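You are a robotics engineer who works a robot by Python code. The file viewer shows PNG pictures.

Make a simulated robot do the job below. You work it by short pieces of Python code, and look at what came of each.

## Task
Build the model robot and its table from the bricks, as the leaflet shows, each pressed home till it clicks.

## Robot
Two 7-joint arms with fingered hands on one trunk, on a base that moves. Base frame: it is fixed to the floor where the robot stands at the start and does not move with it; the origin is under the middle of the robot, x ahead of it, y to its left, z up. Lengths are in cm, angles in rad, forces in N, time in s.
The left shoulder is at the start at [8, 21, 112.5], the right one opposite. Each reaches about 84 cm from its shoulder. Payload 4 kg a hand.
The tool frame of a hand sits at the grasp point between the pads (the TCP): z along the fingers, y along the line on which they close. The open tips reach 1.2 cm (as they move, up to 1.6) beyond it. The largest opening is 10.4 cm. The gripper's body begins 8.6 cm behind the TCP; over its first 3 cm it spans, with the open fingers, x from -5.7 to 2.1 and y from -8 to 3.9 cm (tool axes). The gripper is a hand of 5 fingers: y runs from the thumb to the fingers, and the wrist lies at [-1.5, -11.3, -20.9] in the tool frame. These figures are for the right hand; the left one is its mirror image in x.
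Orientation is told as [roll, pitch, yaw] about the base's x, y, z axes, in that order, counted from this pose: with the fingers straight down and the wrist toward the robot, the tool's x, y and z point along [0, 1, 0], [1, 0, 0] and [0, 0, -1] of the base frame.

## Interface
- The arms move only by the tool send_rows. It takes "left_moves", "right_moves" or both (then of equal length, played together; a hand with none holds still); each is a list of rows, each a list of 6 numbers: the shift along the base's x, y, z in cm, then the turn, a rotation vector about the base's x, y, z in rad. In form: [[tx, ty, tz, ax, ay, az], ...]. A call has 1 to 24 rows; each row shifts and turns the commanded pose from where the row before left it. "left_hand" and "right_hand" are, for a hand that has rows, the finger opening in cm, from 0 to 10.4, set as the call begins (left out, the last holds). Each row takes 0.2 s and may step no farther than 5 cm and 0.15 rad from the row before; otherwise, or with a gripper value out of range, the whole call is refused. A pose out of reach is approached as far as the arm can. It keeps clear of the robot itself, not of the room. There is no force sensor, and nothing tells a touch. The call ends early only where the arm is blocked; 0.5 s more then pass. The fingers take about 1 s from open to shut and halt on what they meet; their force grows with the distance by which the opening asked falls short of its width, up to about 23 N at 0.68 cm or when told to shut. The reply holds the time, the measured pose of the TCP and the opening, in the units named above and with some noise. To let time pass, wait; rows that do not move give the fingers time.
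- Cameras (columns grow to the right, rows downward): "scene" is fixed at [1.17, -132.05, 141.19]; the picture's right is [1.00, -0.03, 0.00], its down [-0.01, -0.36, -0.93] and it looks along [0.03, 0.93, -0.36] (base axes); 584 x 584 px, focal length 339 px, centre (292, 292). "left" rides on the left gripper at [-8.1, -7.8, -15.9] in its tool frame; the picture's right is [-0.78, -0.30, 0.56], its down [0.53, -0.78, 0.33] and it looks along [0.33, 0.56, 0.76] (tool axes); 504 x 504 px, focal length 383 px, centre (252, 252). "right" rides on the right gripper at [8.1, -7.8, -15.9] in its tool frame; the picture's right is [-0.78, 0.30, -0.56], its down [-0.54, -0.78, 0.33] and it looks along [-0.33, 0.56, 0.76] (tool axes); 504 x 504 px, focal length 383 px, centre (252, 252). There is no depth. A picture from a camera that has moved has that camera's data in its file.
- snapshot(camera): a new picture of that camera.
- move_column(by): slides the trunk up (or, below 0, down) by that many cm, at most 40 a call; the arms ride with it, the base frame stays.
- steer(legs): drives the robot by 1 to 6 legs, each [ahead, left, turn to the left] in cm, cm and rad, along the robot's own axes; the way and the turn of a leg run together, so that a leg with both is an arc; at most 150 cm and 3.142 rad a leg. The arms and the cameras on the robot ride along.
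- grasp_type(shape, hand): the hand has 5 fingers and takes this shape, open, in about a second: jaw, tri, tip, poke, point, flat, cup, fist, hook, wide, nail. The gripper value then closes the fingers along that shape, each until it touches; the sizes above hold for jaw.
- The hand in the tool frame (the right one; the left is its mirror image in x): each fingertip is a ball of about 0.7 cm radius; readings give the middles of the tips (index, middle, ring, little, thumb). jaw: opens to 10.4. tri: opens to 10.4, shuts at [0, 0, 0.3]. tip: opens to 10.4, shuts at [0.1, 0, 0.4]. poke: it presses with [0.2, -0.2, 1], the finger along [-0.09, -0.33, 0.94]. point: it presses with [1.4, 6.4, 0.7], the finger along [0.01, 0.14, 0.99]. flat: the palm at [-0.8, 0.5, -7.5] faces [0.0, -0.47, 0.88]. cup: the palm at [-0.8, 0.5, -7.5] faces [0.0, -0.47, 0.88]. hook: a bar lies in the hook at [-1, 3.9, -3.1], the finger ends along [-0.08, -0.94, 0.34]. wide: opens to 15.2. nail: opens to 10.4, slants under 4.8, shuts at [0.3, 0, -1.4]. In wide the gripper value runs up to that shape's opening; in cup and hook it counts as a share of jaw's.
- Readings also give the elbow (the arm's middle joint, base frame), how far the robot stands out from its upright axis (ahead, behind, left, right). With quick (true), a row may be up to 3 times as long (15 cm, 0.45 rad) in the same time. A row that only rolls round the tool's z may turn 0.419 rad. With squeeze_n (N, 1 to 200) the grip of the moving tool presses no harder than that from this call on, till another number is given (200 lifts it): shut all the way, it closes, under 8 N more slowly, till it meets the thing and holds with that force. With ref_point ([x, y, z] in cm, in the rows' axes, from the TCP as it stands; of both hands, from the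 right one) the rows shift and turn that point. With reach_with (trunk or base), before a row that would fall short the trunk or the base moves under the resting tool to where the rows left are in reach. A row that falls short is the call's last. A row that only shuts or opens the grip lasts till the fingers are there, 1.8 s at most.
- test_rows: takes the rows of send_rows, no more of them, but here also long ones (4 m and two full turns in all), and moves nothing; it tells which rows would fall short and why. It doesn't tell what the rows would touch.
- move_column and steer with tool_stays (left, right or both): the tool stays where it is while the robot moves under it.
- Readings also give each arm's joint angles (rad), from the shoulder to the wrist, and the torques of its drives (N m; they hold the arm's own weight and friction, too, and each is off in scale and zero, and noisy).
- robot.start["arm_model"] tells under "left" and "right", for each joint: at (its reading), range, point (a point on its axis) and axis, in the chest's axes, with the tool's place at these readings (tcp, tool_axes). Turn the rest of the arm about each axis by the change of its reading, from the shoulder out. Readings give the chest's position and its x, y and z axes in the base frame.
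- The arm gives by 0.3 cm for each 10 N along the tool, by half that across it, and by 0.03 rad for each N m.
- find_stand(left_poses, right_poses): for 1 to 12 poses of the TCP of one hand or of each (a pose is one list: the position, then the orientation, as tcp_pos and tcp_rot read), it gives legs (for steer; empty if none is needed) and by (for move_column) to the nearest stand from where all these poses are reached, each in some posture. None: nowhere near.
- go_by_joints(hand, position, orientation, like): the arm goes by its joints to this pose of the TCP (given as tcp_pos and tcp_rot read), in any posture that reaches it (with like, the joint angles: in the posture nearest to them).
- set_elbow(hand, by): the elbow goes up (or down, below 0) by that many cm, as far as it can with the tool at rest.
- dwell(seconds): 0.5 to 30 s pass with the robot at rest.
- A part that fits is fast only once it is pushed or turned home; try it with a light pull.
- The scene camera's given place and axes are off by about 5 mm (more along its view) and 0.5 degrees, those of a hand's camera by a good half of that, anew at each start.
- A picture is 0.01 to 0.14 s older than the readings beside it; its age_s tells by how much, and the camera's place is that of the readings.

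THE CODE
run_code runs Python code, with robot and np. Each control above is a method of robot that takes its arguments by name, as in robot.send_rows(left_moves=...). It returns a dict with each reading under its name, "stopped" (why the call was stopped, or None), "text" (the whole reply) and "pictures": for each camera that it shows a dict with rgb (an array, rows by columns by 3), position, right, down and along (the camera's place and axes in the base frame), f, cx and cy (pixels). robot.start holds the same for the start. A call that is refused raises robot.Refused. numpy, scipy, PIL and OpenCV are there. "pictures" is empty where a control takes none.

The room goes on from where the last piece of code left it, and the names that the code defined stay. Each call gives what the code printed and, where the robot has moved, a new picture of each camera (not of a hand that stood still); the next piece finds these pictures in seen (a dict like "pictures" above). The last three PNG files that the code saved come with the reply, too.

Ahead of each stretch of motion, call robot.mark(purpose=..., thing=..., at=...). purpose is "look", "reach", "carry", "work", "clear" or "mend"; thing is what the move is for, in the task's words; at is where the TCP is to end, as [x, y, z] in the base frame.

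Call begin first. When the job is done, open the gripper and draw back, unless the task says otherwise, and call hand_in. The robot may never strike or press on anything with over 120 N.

Request:
begin()

```text
The code runs in /workdir/runs/start0.
t: 0.0
left_tcp_pos: [39.49, 33.58, 112.42]
left_tcp_rot: [0.0, 0.001, 0.001]
left_grip_width: 10.37
left_shape: jaw
left_fingertips: [[-0.57, 5.78, 0.29], [1.1, 5.81, 0.39], [2.79, 5.95, 0.01], [4.31, 5.72, -1.88], [0.02, -5.85, 0.27]]
left_joint angles: [1.215, 1.513, -0.559, 1.883, 1.428, -2.012, 0.483]
left_joint torques: [-0.17, 11.07, 3.4, -0.34, -0.24, 0.73, -0.01]
left_elbow: [17.74, 49.61, 109.21]
right_tcp_pos: [49.84, -43.93, 111.82]
right_tcp_rot: [0.002, 0.001, -0.002]
right_grip_width: 10.35
right_shape: jaw
right_fingertips: [[0.61, 5.79, 0.29], [-1.13, 5.86, 0.33], [-2.79, 5.89, 0.05], [-4.29, 5.69, -1.89], [-0.04, -5.93, 0.21]]
right_joint angles: [1.23, 1.618, -0.827, 1.372, 1.382, -1.665, 0.086]
right_joint torques: [0.4, 13.65, 4.0, 0.19, -0.03, 0.72, 0.01]
right_elbow: [16.87, -49.75, 112.51]
trunk travel left (down, up): [-50.0, 34.0]
robot x, y, heading: [-0.28, 0.01, 0.002]
stands out: [57.5, 27.0, 56.5, 55.6]
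chest position: [0.29, -0.09, 112.43]
chest axes: [[1.0, 0.0, -0.0021], [0.0, 1.0, 0.0002], [0.0021, -0.0002, 1.0]]
at 0 s; pictures: scene, right, left
```

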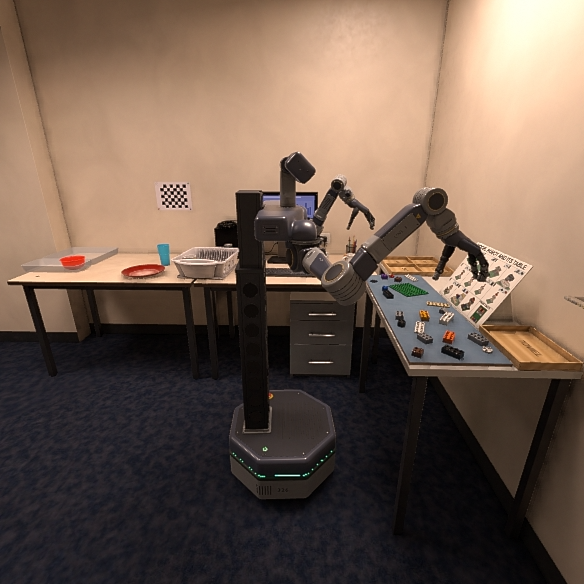

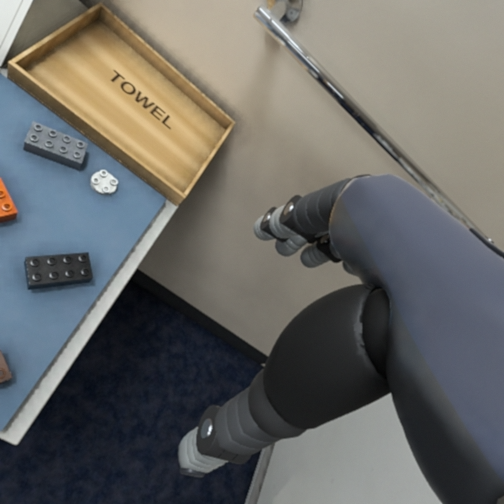

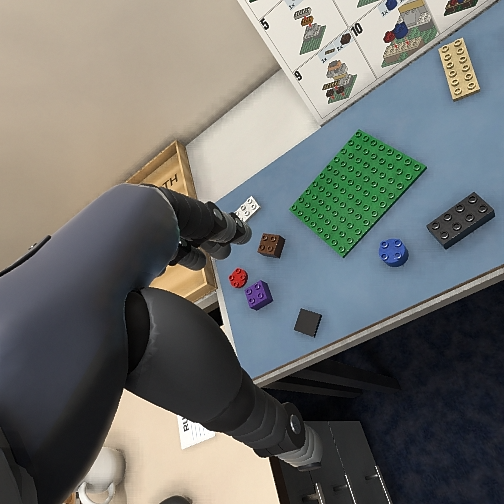

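```python
import pprint
from PIL import Image
print(robot.start.keys())
pprint.pprint(robot.start['arm_model'])
for k,v in robot.start['pictures'].items():
    print(k,{a:b for a,b in v.items() if a!='rgb'})
P=robot.start['pictures']
im=Image.fromarray(P['scene']['rgb']).crop((360,220,584,390)).resize((224*6,170*6),Image.BICUBIC);im.save('a.png')
Image.fromarray(P['left']['rgb']).resize((1512,1512),Image.BICUBIC).save('b.png')
print([m for m in dir(robot) if not m.startswith('_')])
```

```text
dict_keys(['stopped', 'text', 't', 'left_tcp_pos', 'left_tcp_rot', 'left_grip_width', 'left_shape', 'left_fingertips', 'left_joint angles', 'left_joint torques', 'left_elbow', 'right_tcp_pos', 'right_tcp_rot', 'right_grip_width', 'right_shape', 'right_fingertips', 'right_joint angles', 'right_joint torques', 'right_elbow', 'trunk travel left (down, up)', 'robot x, y, heading', 'stands out', 'chest position', 'chest axes', 'pictures', 'arm_model'])
{'left': {'at': [1.21545,
                 1.51355,
                 -0.55903,
                 1.88373,
                 1.42716,
                 -2.01202,
                 0.48398],
          'axis': [[-0.0021, 0.0002, 1.0],
                   [0.9375, -0.3479, 0.002],
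                   [-0.3475, -0.936, 0.0566],
                   [0.7854, -0.3235, -0.5278],
                   [-0.3805, 0.4203, -0.8238],
                   [-0.3709, -0.8853, -0.2803],
                   [-0.6036, 0.0004, 0.7973]],
          'point': [[7.75, 21.02, 7.02],
                    [7.76, 21.02, 0.02],
                    [10.89, 29.44, -0.49],
                    [17.16, 49.38, -3.37],
                    [19.84, 43.65, 4.12],
                    [27.6, 35.07, 20.93],
                    [31.83, 35.07, 15.35]],
          'range': [[-1.8675, 1.8675],
                    [-1.15192, 2.16421],
                    [-2.56563, 2.56563],
                    [0.03491, 2.56563],
                    [-2.86234, 2.86234],
                    [-2.00713, 2.00713],
                    [-3.00197, 3.00197]],
          'slides': [False, False, False, False, False, False, False],
          'tcp': [39.0, 33.56, 0.03],
          'tool_axes': [[-0.0001, 1.0, -0.0006],
                        [1.0, 0.0001, 0.0022],
                        [0.0022, -0.0006, -1.0]]},
 'right': {'at': [1.23028,
                  1.61705,
                  -0.82676,
                  1.37235,
                  1.38282,
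                  -1.66487,
                  0.08622],
           'axis': [[0.0021, -0.0002, -1.0],
                    [-0.9426, -0.334, -0.0019],
                    [0.3336, -0.9415, 0.0472],
                    [-0.6512, -0.194, 0.7337],
                    [0.734, 0.0844, 0.6739],
                    [0.0675, -0.9964, 0.0513],
                    [0.6039, -0.0001, -0.7971]],
           'point': [[7.75, -20.98, 7.03],
                     [7.76, -20.98, 0.03],
                     [10.77, -29.45, 0.45],
                     [16.41, -49.78, 0.09],
                     [23.07, -47.01, 6.73],
                     [38.04, -45.29, 20.48],
                     [42.27, -45.29, 14.9]],
           'range': [[-1.8675, 1.8675],
                     [-1.15192, 2.16421],
                     [-2.56563, 2.56563],
                     [0.03491, 2.56563],
                     [-2.86234, 2.86234],
                     [-2.00713, 2.00713],
                     [-3.00197, 3.00197]],
           'slides': [False, False, False, False, False, False, False],
           'tcp': [49.45, -43.79, -0.41],
           'tool_axes': [[0.0012, 1.0, 0.0007],
                         [1.0, -0.0012, 0.0026],
                         [0.0026, 0.0007, -1.0]]}}
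scene {'position': array([   1.17, -132.05,  141.19]), 'right': array([ 0.9996, -0.029 ,  0.    ]), 'down': array([-0.0103, -0.3555, -0.9346]), 'along': array([ 0.0271,  0.9342, -0.3556]), 'f': 338.9, 'cx': 292.0, 'cy': 292.0, 'age_s': 0.072}
right {'position': array([ 42.09, -35.69, 127.82]), 'right': array([ 0.2959, -0.7773,  0.5552]), 'down': array([-0.7779, -0.5333, -0.3322]), 'along': array([ 0.5544, -0.3336, -0.7625]), 'f': 383.3, 'cx': 252.0, 'cy': 252.0, 'age_s': 0.098}
left {'position': array([ 31.75,  25.38, 128.35]), 'right': array([-0.2958, -0.7772, -0.5555]), 'down': array([-0.7775,  0.5337, -0.3326]), 'along': array([ 0.5549,  0.3336, -0.762 ]), 'f': 383.3, 'cx': 252.0, 'cy': 252.0, 'age_s': 0.078}
['Refused', 'start']
at 0 s; pictures: a.png, b.png
```

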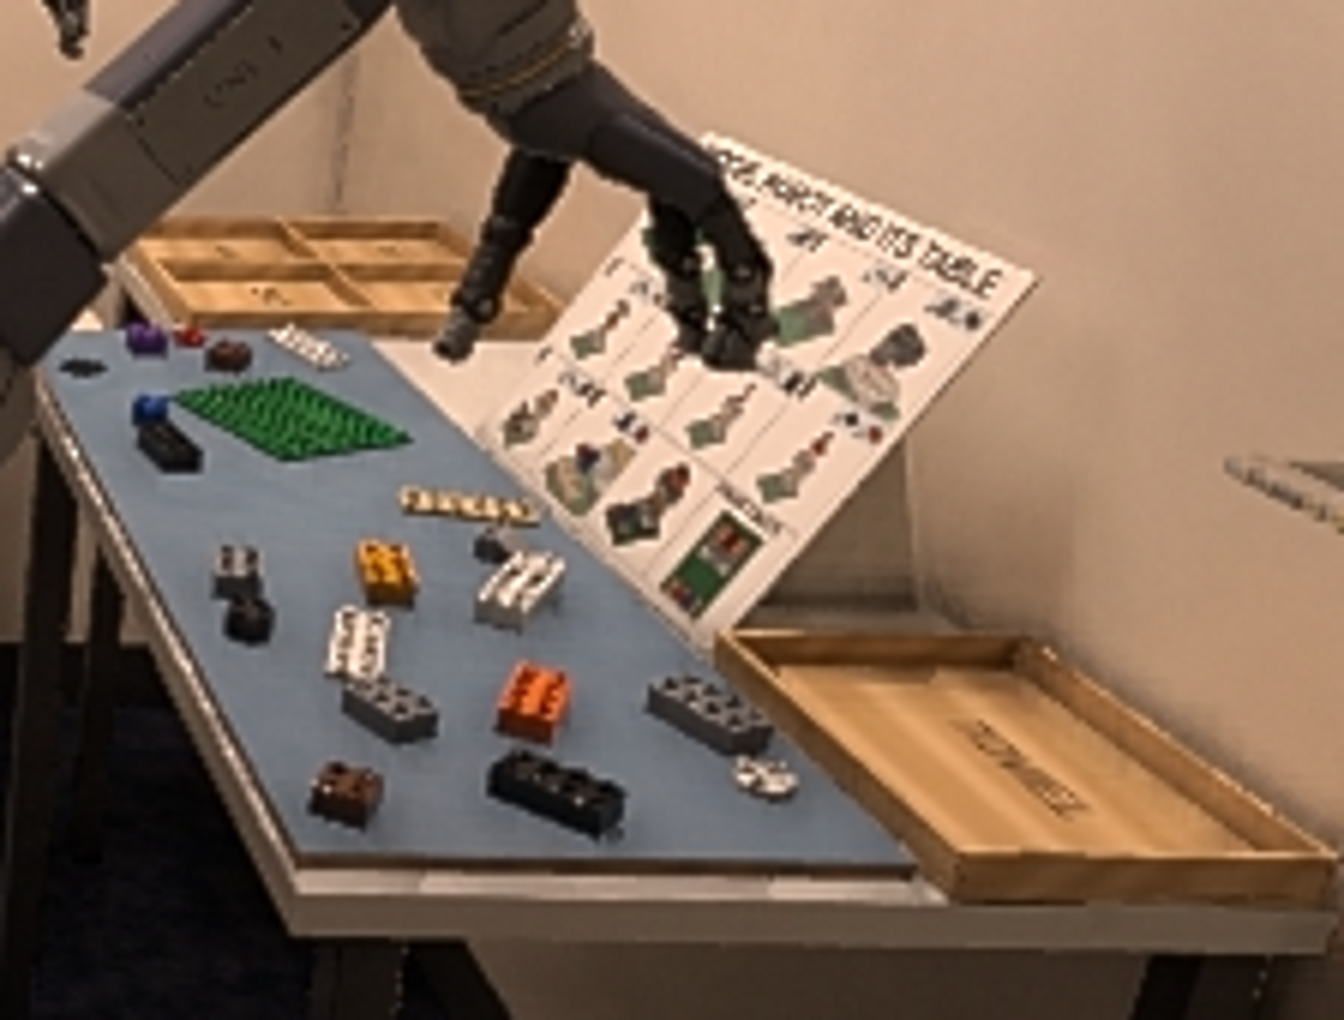

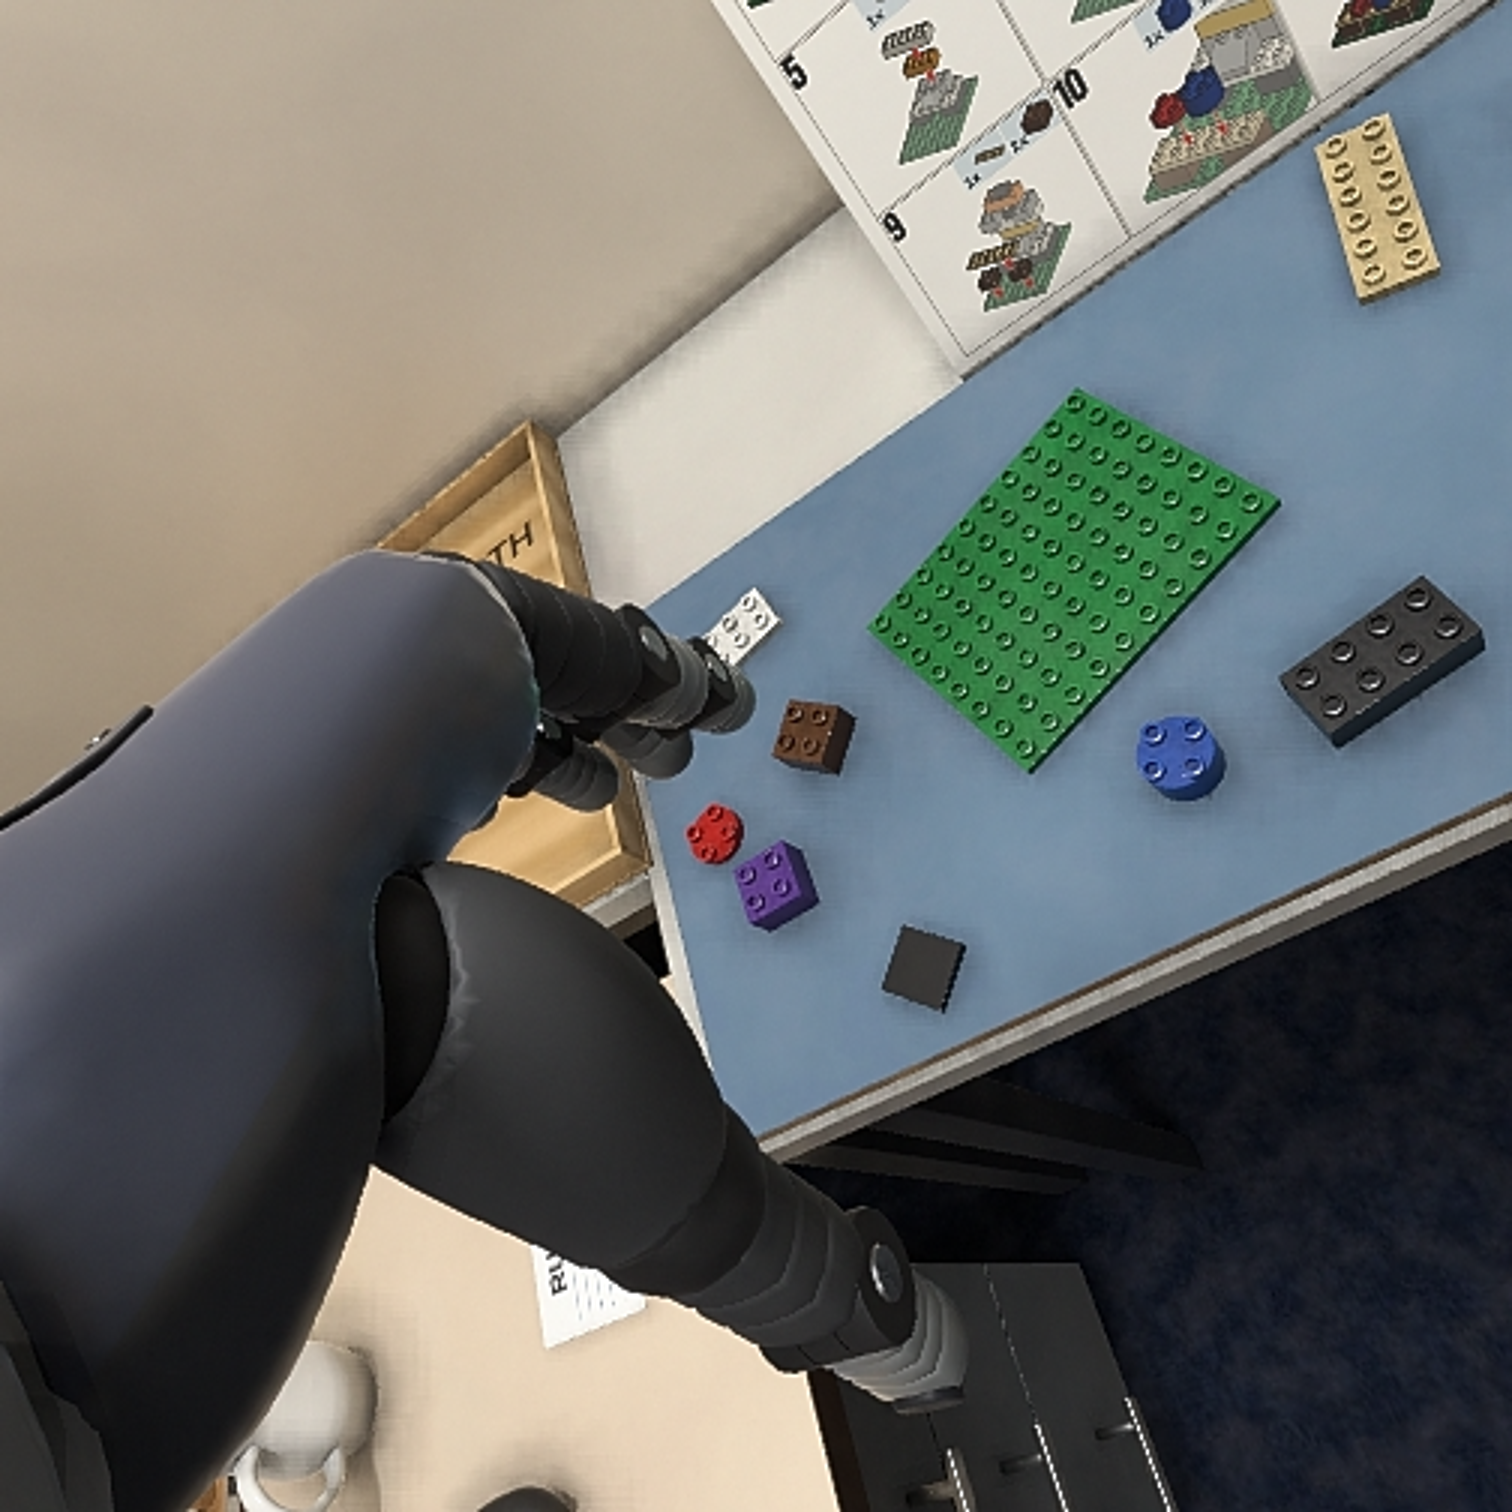

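```python
import cv2
from scipy.spatial.transform import Rotation as Rot
np.set_printoptions(precision=3,suppress=True,linewidth=150)
def ray(c,u,v):
    d=np.array(c['along'])+np.array(c['right'])*(u-c['cx'])/c['f']+np.array(c['down'])*(v-c['cy'])/c['f']
    return np.array(c['position'],float),d/np.linalg.norm(d)
def onz(c,u,v,z):
    p,d=ray(c,u,v);return p+d*(z-p[2])/d[2]
def tri(*obs):
    A=np.zeros((3,3));b=np.zeros(3);rs=[]
    for c,u,v in obs:
        p,d=ray(c,u,v);M=np.eye(3)-np.outer(d,d);A+=M;b+=M@p;rs.append((p,M))
    x=np.linalg.solve(A,b)
    return x,[round(float(np.linalg.norm(M@(x-p))),2) for p,M in rs]
def proj(c,X):
    X=np.asarray(X,float)-np.array(c['position'])
    z=X@np.array(c['along'])
    return np.stack([c['cx']+c['f']*(X@np.array(c['right']))/z,c['cy']+c['f']*(X@np.array(c['down']))/z],-1)
S,L,R=P['scene'],P['left'],P['right']
def sa(x,y): return (S,360+x/6,220+y/6)
def lb(x,y): return (L,x/3,y/3)
for a,b in [((412,440),(1280,501)),((290,378),(1077,388)),((175,398),(869,630)),((280,461),(1031,771)),((83,367),(922,965)),((150,403),(1175,750)),((147,332),(765,880))]:
    print(tri(sa(*a),lb(*b)))
print('plate alt')
for a,b in [((412,440),(1077,388)),((290,378),(869,630)),((175,398),(1031,771)),((280,461),(1280,501))]:
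    print(tri(sa(*a),lb(*b)))
print(tri(sa(765,773),(R,104,181)),tri(sa(710,700),(R,56,142)),tri(sa(555,778),(R,58,268)))
```

```text
(array([66.858, 17.241, 80.834]), [4.47, 4.47])
(array([64.532, 22.927, 87.852]), [2.43, 2.43])
(array([61.745, 36.554, 82.455]), [4.69, 4.69])
(array([64.341, 34.552, 73.182]), [3.15, 3.15])
(array([51.18 , 42.172, 80.759]), [0.12, 0.12])
(array([53.037, 27.665, 82.551]), [0.16, 0.16])
(array([58.448, 47.442, 82.363]), [0.15, 0.15])
plate alt
(array([73.419, 22.258, 81.153]), [0.24, 0.24])
(array([68.502, 37.378, 81.233]), [0.12, 0.12])
(array([56.905, 33.567, 80.745]), [0.05, 0.05])
(array([61.221, 18.445, 80.949]), [0.31, 0.31])
(array([ 71.314, -32.357,  81.712]), [0.18, 0.18]) (array([ 71.732, -25.358,  82.607]), [0.12, 0.12]) (array([ 58.005, -34.078,  82.563]), [0.01, 0.01])
at 0 s; pictures: none, as the robot has not moved
```

```python
print(onz(*lb(963,378),80.4),onz(*sa(478,435),80.4),onz(*sa(709,645),80.4),onz(*lb(1500,0),80.4))
print(tri(sa(478,435),lb(963,378)))
# number 5, 9
print(tri(sa(613,265),lb(795,72)),tri(sa(543,356),lb(893,227)))
for nm,(x,y) in dict(m_near_r=(298,862),m_far_r=(915,868),m_near_l=(35,340),m_far_l=(358,335),t_near=(295,895),t_far=(1335,905)).items():
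    print(nm,onz(*sa(x,y),80.5))
for nm,(x,y) in dict(tan=(468,503),gray1=(237,560),blackround=(248,607),yellow=(385,560),gray2=(492,540),white=(520,578),whitepl=(357,640),gray3=(388,697),orange=(535,690),gray4=(708,700),whiteround=(765,773),brown=(345,778),black=(555,778),black2=(168,437),blue=(150,403),whitepl2=(305,345)).items():
    print(nm,onz(*sa(x,y),82.2))
```

```text
[79.991 26.543 80.4  ] [79.952 24.794 80.4  ] [ 78.264 -13.951  80.4  ] [78.209 -2.247 80.4  ]
(array([80.796, 26.557, 79.679]), [0.06, 0.06])
(array([88.82 , 24.803, 95.191]), [0.11, 0.11]) (array([84.61 , 25.118, 87.395]), [0.22, 0.22])
m_near_r [ 41.977 -38.92   80.5  ]
m_far_r [ 74.879 -40.457  80.5  ]
m_near_l [48.693 50.799 80.5  ]
m_far_l [80.033 51.422 80.5  ]
t_near [ 40.712 -42.017  80.5  ]
t_far [ 94.54  -44.495  80.5  ]
tan [70.665  6.112 82.2  ]
gray1 [50.068 -3.571 82.2  ]
blackround [ 48.344 -11.069  82.2  ]
yellow [60.423 -3.872 82.2  ]
gray2 [69.439 -0.677 82.2  ]
white [68.512 -7.088 82.2  ]
whitepl [ 53.742 -16.094  82.2  ]
gray3 [ 52.704 -23.743  82.2  ]
orange [ 62.048 -23.117  82.2  ]
gray4 [ 71.936 -24.682  82.2  ]
whiteround [ 70.485 -33.277  82.2  ]
brown [ 46.506 -33.131  82.2  ]
black [ 58.34  -33.475  82.2  ]
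black2 [52.303 20.43  82.2  ]
blue [53.143 28.461 82.2  ]
whitepl2 [71.829 43.5   82.2  ]
at 0 s; pictures: none, as the robot has not moved
```

```python
R0=np.array([[0,1,0],[1,0,0],[0,0,-1.]]).T
def rpy2R(r): return Rot.from_euler('xyz',r).as_matrix()@R0
def R2rpy(M): return Rot.from_matrix(M@R0.T).as_euler('xyz')
# nominal camera in tool frame from the start data
CAMT={}
for h in ('left','right'):
    Rt=rpy2R(robot.start[h+'_tcp_rot']);pt=np.array(robot.start[h+'_tcp_pos']);c=P[h]
    Rc=np.array([c['right'],c['down'],c['along']]).T
    CAMT[h]=(Rt.T@(np.array(c['position'])-pt),Rt.T@Rc);print(h,CAMT[h][0],CAMT[h][1].T)
def camat(h,p,M):
    t,Rc=CAMT[h];W=M@Rc
    return dict(position=p+M@t,right=W[:,0],down=W[:,1],along=W[:,2],f=383.3,cx=252.,cy=252.)
LB0=np.array([80.5,26.5,80.4]);LB1=np.array([78.4,-14,80.4])
lu=(LB1-LB0)/np.linalg.norm(LB1-LB0);w=np.array([88.82,24.8,95.19])-LB0;lv=w-lu*(w@lu);lv/=np.linalg.norm(lv);ln=np.cross(lu,lv);print(lu,lv,ln)
def onleaf(c,u,v):
    p,d=ray(c,u,v);X=p+d*((LB0-p)@ln)/(d@ln);return X,((X-LB0)@lu,(X-LB0)@lv)
for q in [(1040,272),(705,132),(709,645),(478,435)]: print(onleaf(*sa(*q)))
def rectify(c,u0=-1,u1=42,v0=-1,v1=36,s=30,org=None,a=None,b=None,img=None):
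    org=LB0 if org is None else org;a=lu if a is None else a;b=lv if b is None else b
    U,V=np.meshgrid(np.arange(u0,u1,1/s),np.arange(v1,v0,-1/s))
    X=org+U[...,None]*a+V[...,None]*b
    q=proj(c,X).astype(np.float32)-0.5
    return cv2.remap(c['rgb'] if img is None else img,q[...,0],q[...,1],cv2.INTER_LANCZOS4)
Image.fromarray(rectify(S)).save('a.png')
```

```text
left [ -8.192  -7.764 -15.922] [[-0.777 -0.296  0.556]
 [ 0.534 -0.777  0.333]
 [ 0.333  0.556  0.761]]
right [  8.256  -7.782 -15.976] [[-0.776  0.297 -0.557]
 [-0.536 -0.776  0.332]
 [-0.334  0.556  0.761]]
[-0.052 -0.999  0.   ] [ 0.493 -0.026  0.87 ] [-0.868  0.045  0.494]
(array([ 92.994, -15.178, 106.178]), (np.float64(40.97544538983473), np.float64(29.642426779017555)))
(array([ 94.885,  25.962, 105.753]), (np.float64(-0.20718583327181356), np.float64(29.154356598043126)))
(array([ 78.365, -13.796,  80.32 ]), (np.float64(40.352236392429255), np.float64(-0.09194435800682818)))
(array([80.296, 25.479, 80.134]), (np.float64(1.0301431256043414), np.float64(-0.3053198919315879)))
at 0 s; pictures: a.png
```

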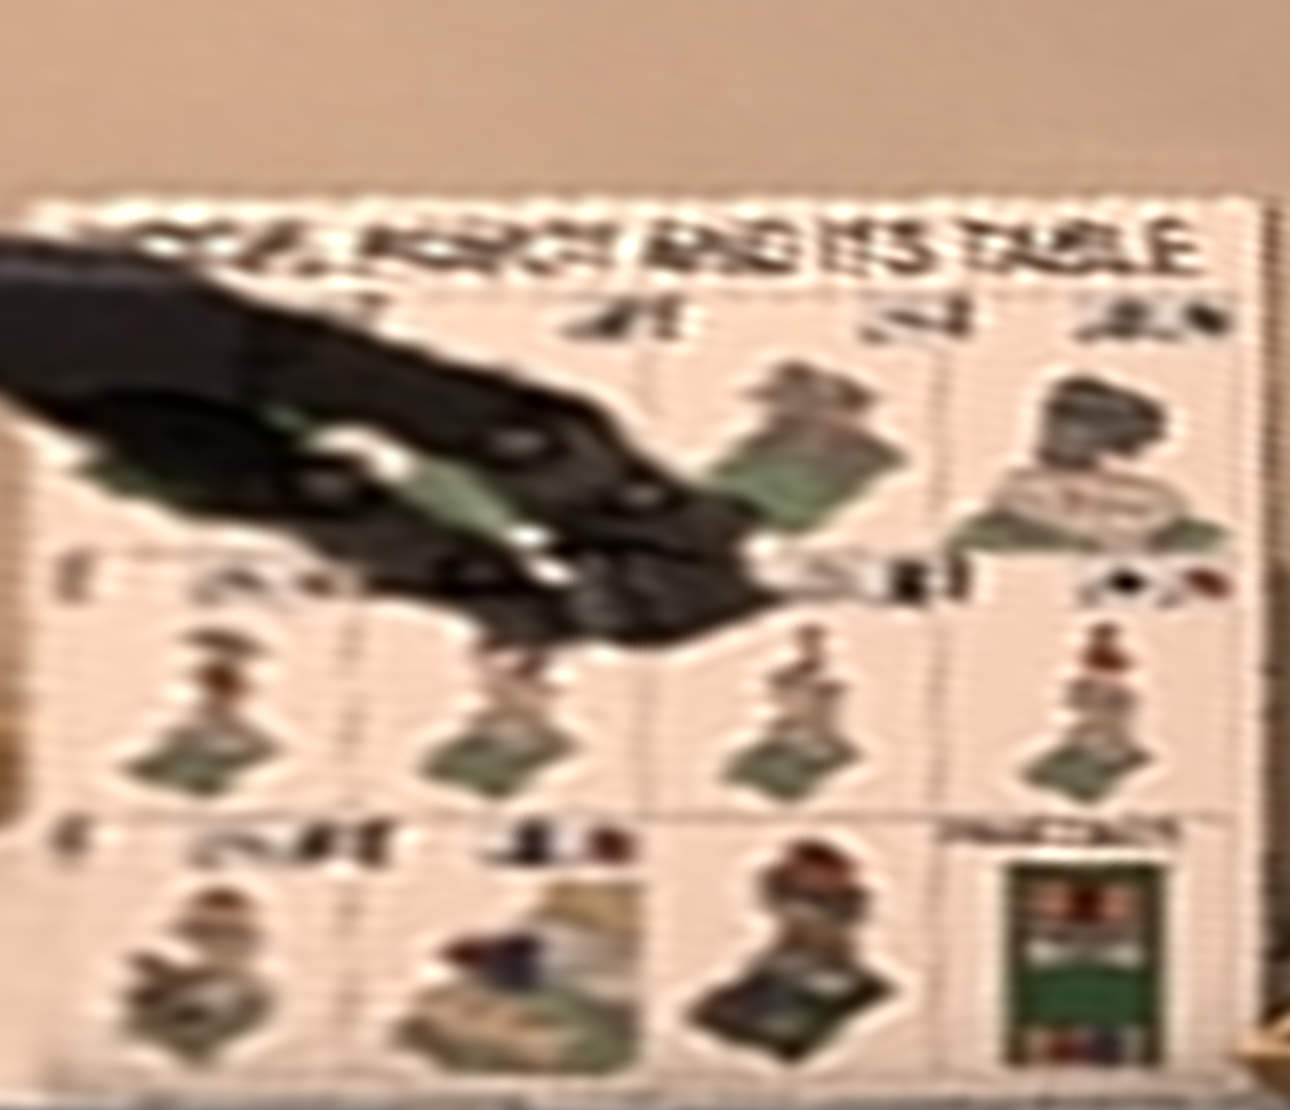

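```python
from scipy.optimize import minimize, least_squares
AM=robot.start['arm_model']
last=robot.start
def fk(h,q,full=False):
    m=AM[h];T=np.eye(4);pts=[]
    for a,p,q0,qi in zip(m['axis'],m['point'],m['at'],q):
        a=np.array(a)/np.linalg.norm(a);p=np.array(p);pts.append(T[:3,:3]@p+T[:3,3])
        E=np.eye(4);E[:3,:3]=Rot.from_rotvec(a*(qi-q0)).as_matrix();E[:3,3]=p-E[:3,:3]@p;T=T@E
    p=T[:3,:3]@np.array(m['tcp'])+T[:3,3];M=T[:3,:3]@np.array(m['tool_axes']).T
    return (p,M,pts) if full else (p,M)
def ik(h,p,M,q0=None,chest=None,yaw=None):
    C=np.array(last['chest position']) if chest is None else np.array(chest,float)
    A=np.array(last['chest axes']).T if yaw is None else Rot.from_euler('z',yaw).as_matrix()
    pl=A.T@(np.array(p)-C);Ml=A.T@M
    q0=np.array(last[h+'_joint angles'] if q0 is None else q0);rg=np.array(AM[h]['range'])
    q0=np.clip(q0,rg[:,0]+.021,rg[:,1]-.021)
    def f(q):
        a,b=fk(h,q);return np.r_[a-pl,30*Rot.from_matrix(b@Ml.T).as_rotvec(),0.02*(q-q0)]
    r=least_squares(f,q0,bounds=(rg[:,0]+.02,rg[:,1]-.02))
    return r.x,float(np.linalg.norm(r.fun[:6]))
from matplotlib.path import Path as MPath
```

```text
Traceback (most recent call last):
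  File "code5", line 22, in <module>
    from matplotlib.path import Path as MPath
ModuleNotFoundError: No module named 'matplotlib'
at 0 s; pictures: none, as the robot has not moved
```

```python
from scipy import ndimage as ndi
mk=np.zeros((504,504),np.uint8)
cv2.fillPoly(mk,[np.array([(252,215),(290,195),(345,175),(400,175),(504,255),(504,504),(405,504),(385,400),(300,440),(240,468),(185,480),(175,455),(200,410),(255,375),(275,335),(330,290),(345,270),(300,268),(255,240)])],1)
pad=np.ones((904,904),np.uint8);pad[200:704,200:704]=mk
SD={'right':ndi.distance_transform_edt(1-pad)-ndi.distance_transform_edt(pad)}
SD['left']=SD['right'][:,::-1]
def vis(h,q): 
    q=np.clip(q,-199,700);return ndi.map_coordinates(SD[h],[q[:,1]+200,q[:,0]+200],order=1)
HP=np.array([[0.6,5.9,.3],[-1.1,5.9,.4],[-2.8,6,0],[-4.3,5.7,-1.9],[0,-6,.2],[0,7.4,-4],[-4,7,-5]])
def handpts(h,p,M): return p+(HP*([1,1,1] if h=='right' else [-1,1,1]))@M.T
def plan_view(h,u0,u1,v0,v1,x0,wrot=1.0):
    U,V=np.meshgrid(np.linspace(u0,u1,7),np.linspace(v0,v1,7));X=LB0+U.reshape(-1,1)*lu+V.reshape(-1,1)*lv
    def ev(x):
        p=x[:3];M=rpy2R(x[3:]/30);c=camat(h,p,M);q=proj(c,X)
        du=proj(c,X+lu)-q;dv=proj(c,X+lv)-q
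        sv=np.linalg.svd(np.stack([du,dv],-1),compute_uv=False)
        res=np.sqrt(sv[:,0]*sv[:,1]);hp=handpts(h,p,M)
        return res,vis(h,q),((hp-LB0)@ln).min(),hp[:,2].min()
    def f(x):
        res,v,cl,z=ev(x)
        return -res.min()-0.5*res.mean()+0.05*np.sum(np.minimum(v-5,0)**2)+3*min(cl-5,0)**2+3*min(z-88,0)**2+wrot*np.sum((x[3:]/30)**2)
    r=minimize(f,x0,method='Powell');r=minimize(f,r.x,method='Nelder-Mead',options=dict(maxiter=3000))
    res,v,cl,z=ev(r.x);print(h,r.x[:3],r.x[3:]/30,'res',res.min().round(1),res.mean().round(1),v.min().round(1),cl.round(1),z.round(1),ik(h,r.x[:3],rpy2R(r.x[3:]/30)))
    return r.x[:3],r.x[3:]/30
for wr in (1,4):
    vl=plan_view('left',1,20.5,1,26.5,np.array([66,30,100,0,-10,0.]),wr)
    vr=plan_view('right',20.5,40,1,26.5,np.array([66,-18,100,0,-10,0.]),wr)
```

```text
left [74.239 26.074 93.157] [-0.716 -0.378  0.246] res 12.2 12.5 4.2 7.3 90.8 (array([ 0.641,  0.962, -0.689,  1.014,  1.166, -0.701,  0.083]), 3.979008349821968e-05)
right [ 74.103 -13.379  96.671] [ 0.495 -0.266 -0.141] res 11.1 12.6 4.4 6.8 94.9 (array([ 0.471,  1.199, -0.969,  1.1  ,  0.836, -0.862,  0.68 ]), 3.5205229457349516e-05)
left [76.407 26.582 97.381] [-0.521 -0.136  0.083] res 10.4 12.7 4.8 6.7 96.4 (array([ 0.487,  1.356, -0.721,  0.594,  1.223, -1.02 ,  0.045]), 7.633446171318794e-05)
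right [ 69.581 -15.441  97.652] [ 0.27  -0.377  0.092] res 10.5 10.9 4.5 11.5 95.3 (array([ 0.623,  1.158, -1.014,  1.341,  0.842, -0.917,  0.455]), 3.081908347600393e-05)
at 0 s; pictures: none, as the robot has not moved
```

```python
CMD={h:(np.array(robot.start[h+'_tcp_pos'],float),rpy2R(robot.start[h+'_tcp_rot'])) for h in ('left','right')}
LOG=[]   # (hand, picture, tcp pos, tcp R, tag)
def meas(h,r=None):
    r=last if r is None else r
    return np.array(r[h+'_tcp_pos'],float),rpy2R(r[h+'_tcp_rot'])
def mkrows(start,wps,n=None,step=4.0,rstep=0.13):
    # wps: list of (p,M); rows spread along the polyline
    segs=[];p,M=start
    for q,N in wps:
        q=np.array(q,float);rv=Rot.from_matrix(N@M.T).as_rotvec()
        segs.append((q-p,rv,max(np.linalg.norm(q-p)/step,np.linalg.norm(rv)/rstep)));p,M=q,N
    ns=[max(1,int(np.ceil(s[2]-1e-6))) for s in segs]
    if n is not None:
        while sum(ns)<n:
            i=int(np.argmax([s[2]/k for s,k in zip(segs,ns)]));ns[i]+=1
    rows=[]
    for (d,rv,_),k in zip(segs,ns): rows+=[[float(x) for x in np.r_[d/k,rv/k]]]*k
    return rows
def show(r,hs):
    for h in hs:
        p,M=meas(h,r);cp,cM=CMD[h]
        print(h,'t',r['t'],'pos',p,'rot',np.array(r[h+'_tcp_rot']),'err',p-cp,Rot.from_matrix(M@cM.T).as_rotvec(),'w',r[h+'_grip_width'],'stop',r['stopped'])
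def go(left=None,right=None,lw=None,rw=None,step=4.0,rstep=0.13,test=False,quiet=False,hold=0,**kw):
    global last
    W={h:w for h,w in (('left',left),('right',right)) if w is not None}
    n=max(len(mkrows(CMD[h],w,None,step,rstep)) for h,w in W.items())
    rows={h:mkrows(CMD[h],w,n,step,rstep)+[[0.]*6]*hold for h,w in W.items()};n+=hold
    if test:
        r=robot.test_rows(**{h+'_moves':rows[h][:24] for h in W});print(n,r['text']);return
    for i in range(0,n,24):
        a={h+'_moves':rows[h][i:i+24] for h in W}
        if lw is not None:a['left_hand']=float(lw)
        if rw is not None:a['right_hand']=float(rw)
        r=robot.send_rows(**a,**kw);last=r
        if r['stopped']: break
    for h,w in W.items(): CMD[h]=(np.array(w[-1][0],float),w[-1][1])
    if r['stopped']: print('STOPPED',r['text'])
    if not quiet: show(r,W)
    return r
BR0=dict(tan=(70.7,6.1),gray1=(50,-3.6),blackround=(48.3,-11),yellow=(60.4,-3.9),gray2=(69.4,-.7),white=(68.5,-7),whitepl=(53.7,-16),gray3=(52.7,-23.7),orange=(62,-23),gray4=(72,-24.7),whiteround=(70.5,-33),brown=(46.5,-33),black=(58,-33.5),black2=(51.5,14),blue=(53,27.7),whitepl2=(71.8,43.5),plate=(65,28),red=(62,47),purple=(58.4,47.4),tile=(51,42),brown2=(63,41))
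def whatvis(h,p,rpy):
    c=camat(h,np.array(p,float),rpy2R(rpy));q=proj(c,np.array([list(v)+[82] for v in BR0.values()]));v=vis(h,q)
    print(h,p,[(k,tuple(int(x) for x in a)) for k,a,b in zip(BR0,q,v) if b>12])
whatvis('right',(53,-31,108),(0.15,-0.1,0))
whatvis('right',(53,-28,108),(0.15,0,0))
whatvis('right',(55,-25,106),(0.15,0,0))
whatvis('left',(55,31,104),(-0.3,-0.1,0.1))
whatvis('left',(52,35,104),(-0.1,-0.0,0.1))
```

```text
right (53, -31, 108) [('gray3', (59, 387)), ('orange', (101, 304)), ('gray4', (152, 246)), ('whiteround', (205, 285)), ('black', (172, 377))]
right (53, -28, 108) [('white', (37, 184)), ('whitepl', (34, 332)), ('gray3', (102, 374)), ('orange', (138, 294)), ('gray4', (185, 236)), ('whiteround', (236, 275)), ('brown', (158, 473)), ('black', (205, 365))]
right (55, -25, 106) [('white', (52, 200)), ('whitepl', (52, 360)), ('gray3', (123, 403)), ('orange', (158, 316)), ('gray4', (205, 253)), ('whiteround', (258, 293))]
left (55, 31, 104) [('blue', (373, 433)), ('plate', (329, 317))]
left (52, 35, 104) [('blue', (435, 342)), ('plate', (380, 238)), ('red', (237, 327)), ('brown2', (279, 300))]
at 0 s; pictures: none, as the robot has not moved
```

```python
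def snap(h,n=1,tag=''):
    ims=[];ps=[];Ms=[];cs=[]
    for i in range(n):
        r=robot.snapshot(camera=h);c=r['pictures'][h];ims.append(c['rgb'].astype(np.float32));cs.append(c)
        if h!='scene' and h+'_tcp_pos' in r:
            p,M=meas(h,r);ps.append(p);Ms.append(M)
    c=dict(cs[-1]);c['rgb']=np.clip(np.mean(ims,0)+.5,0,255).astype(np.uint8)
    for k in ('position','right','down','along'): c[k]=np.mean([x[k] for x in cs],0)
    c['h']=h;c['tag']=tag;c['r']={k:v for k,v in r.items() if k!='pictures'}
    if ps: c['p']=np.mean(ps,0);c['M']=Rot.from_matrix(Ms).mean().as_matrix()
    LOG.append(c);return c
VL=(np.array([74.2,26.1,94.0]),rpy2R([-0.70,-0.37,0.24]));VR=(np.array([74.1,-13.4,96.7]),rpy2R([0.495,-0.266,-0.141]))
robot.mark(purpose='look',thing='the bricks and the leaflet',at=[74.1,-13.4,96.7])
go(left=[((52,33,104),rpy2R([-0.15,-0.05,0.1]))],right=[((54,-27,107),rpy2R([0.25,0,-0.03]))])
l1=snap('left',1,'mid');r1=snap('right',1,'mid')
go(left=[VL],right=[VR])
l2=snap('left',4,'leaf');r2=snap('right',4,'leaf')
print(l2['r'].keys())
Image.fromarray(np.hstack([l1['rgb'],r1['rgb']])).resize((2016,1008),Image.BICUBIC).save('a.png')
Image.fromarray(rectify(l2,-1,22,-1,30,50)).save('b.png')
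Image.fromarray(rectify(r2,19,42,-1,30,50)).save('c.png')
```

```text
left t 1.6 pos [ 51.89  33.02 103.7 ] rot [-0.151 -0.046  0.097] err [-0.11  0.02 -0.3 ] [-0.001  0.004 -0.003] w 10.37 stop None
right t 1.6 pos [ 54.14 -26.86 106.99] rot [ 0.25   0.005 -0.033] err [ 0.14  0.14 -0.01] [ 0.     0.005 -0.003] w 10.35 stop None
left t 3.6 pos [74.44 26.16 93.94] rot [-0.698 -0.372  0.24 ] err [ 0.24  0.06 -0.06] [ 0.002 -0.001  0.001] w 10.37 stop None
right t 3.6 pos [ 73.79 -13.43  96.56] rot [ 0.492 -0.269 -0.14 ] err [-0.31 -0.03 -0.14] [-0.003 -0.003  0.   ] w 10.36 stop None
dict_keys(['stopped', 'text', 'taken'])
at 4 s; pictures: scene, right, left, b.png, c.png
```

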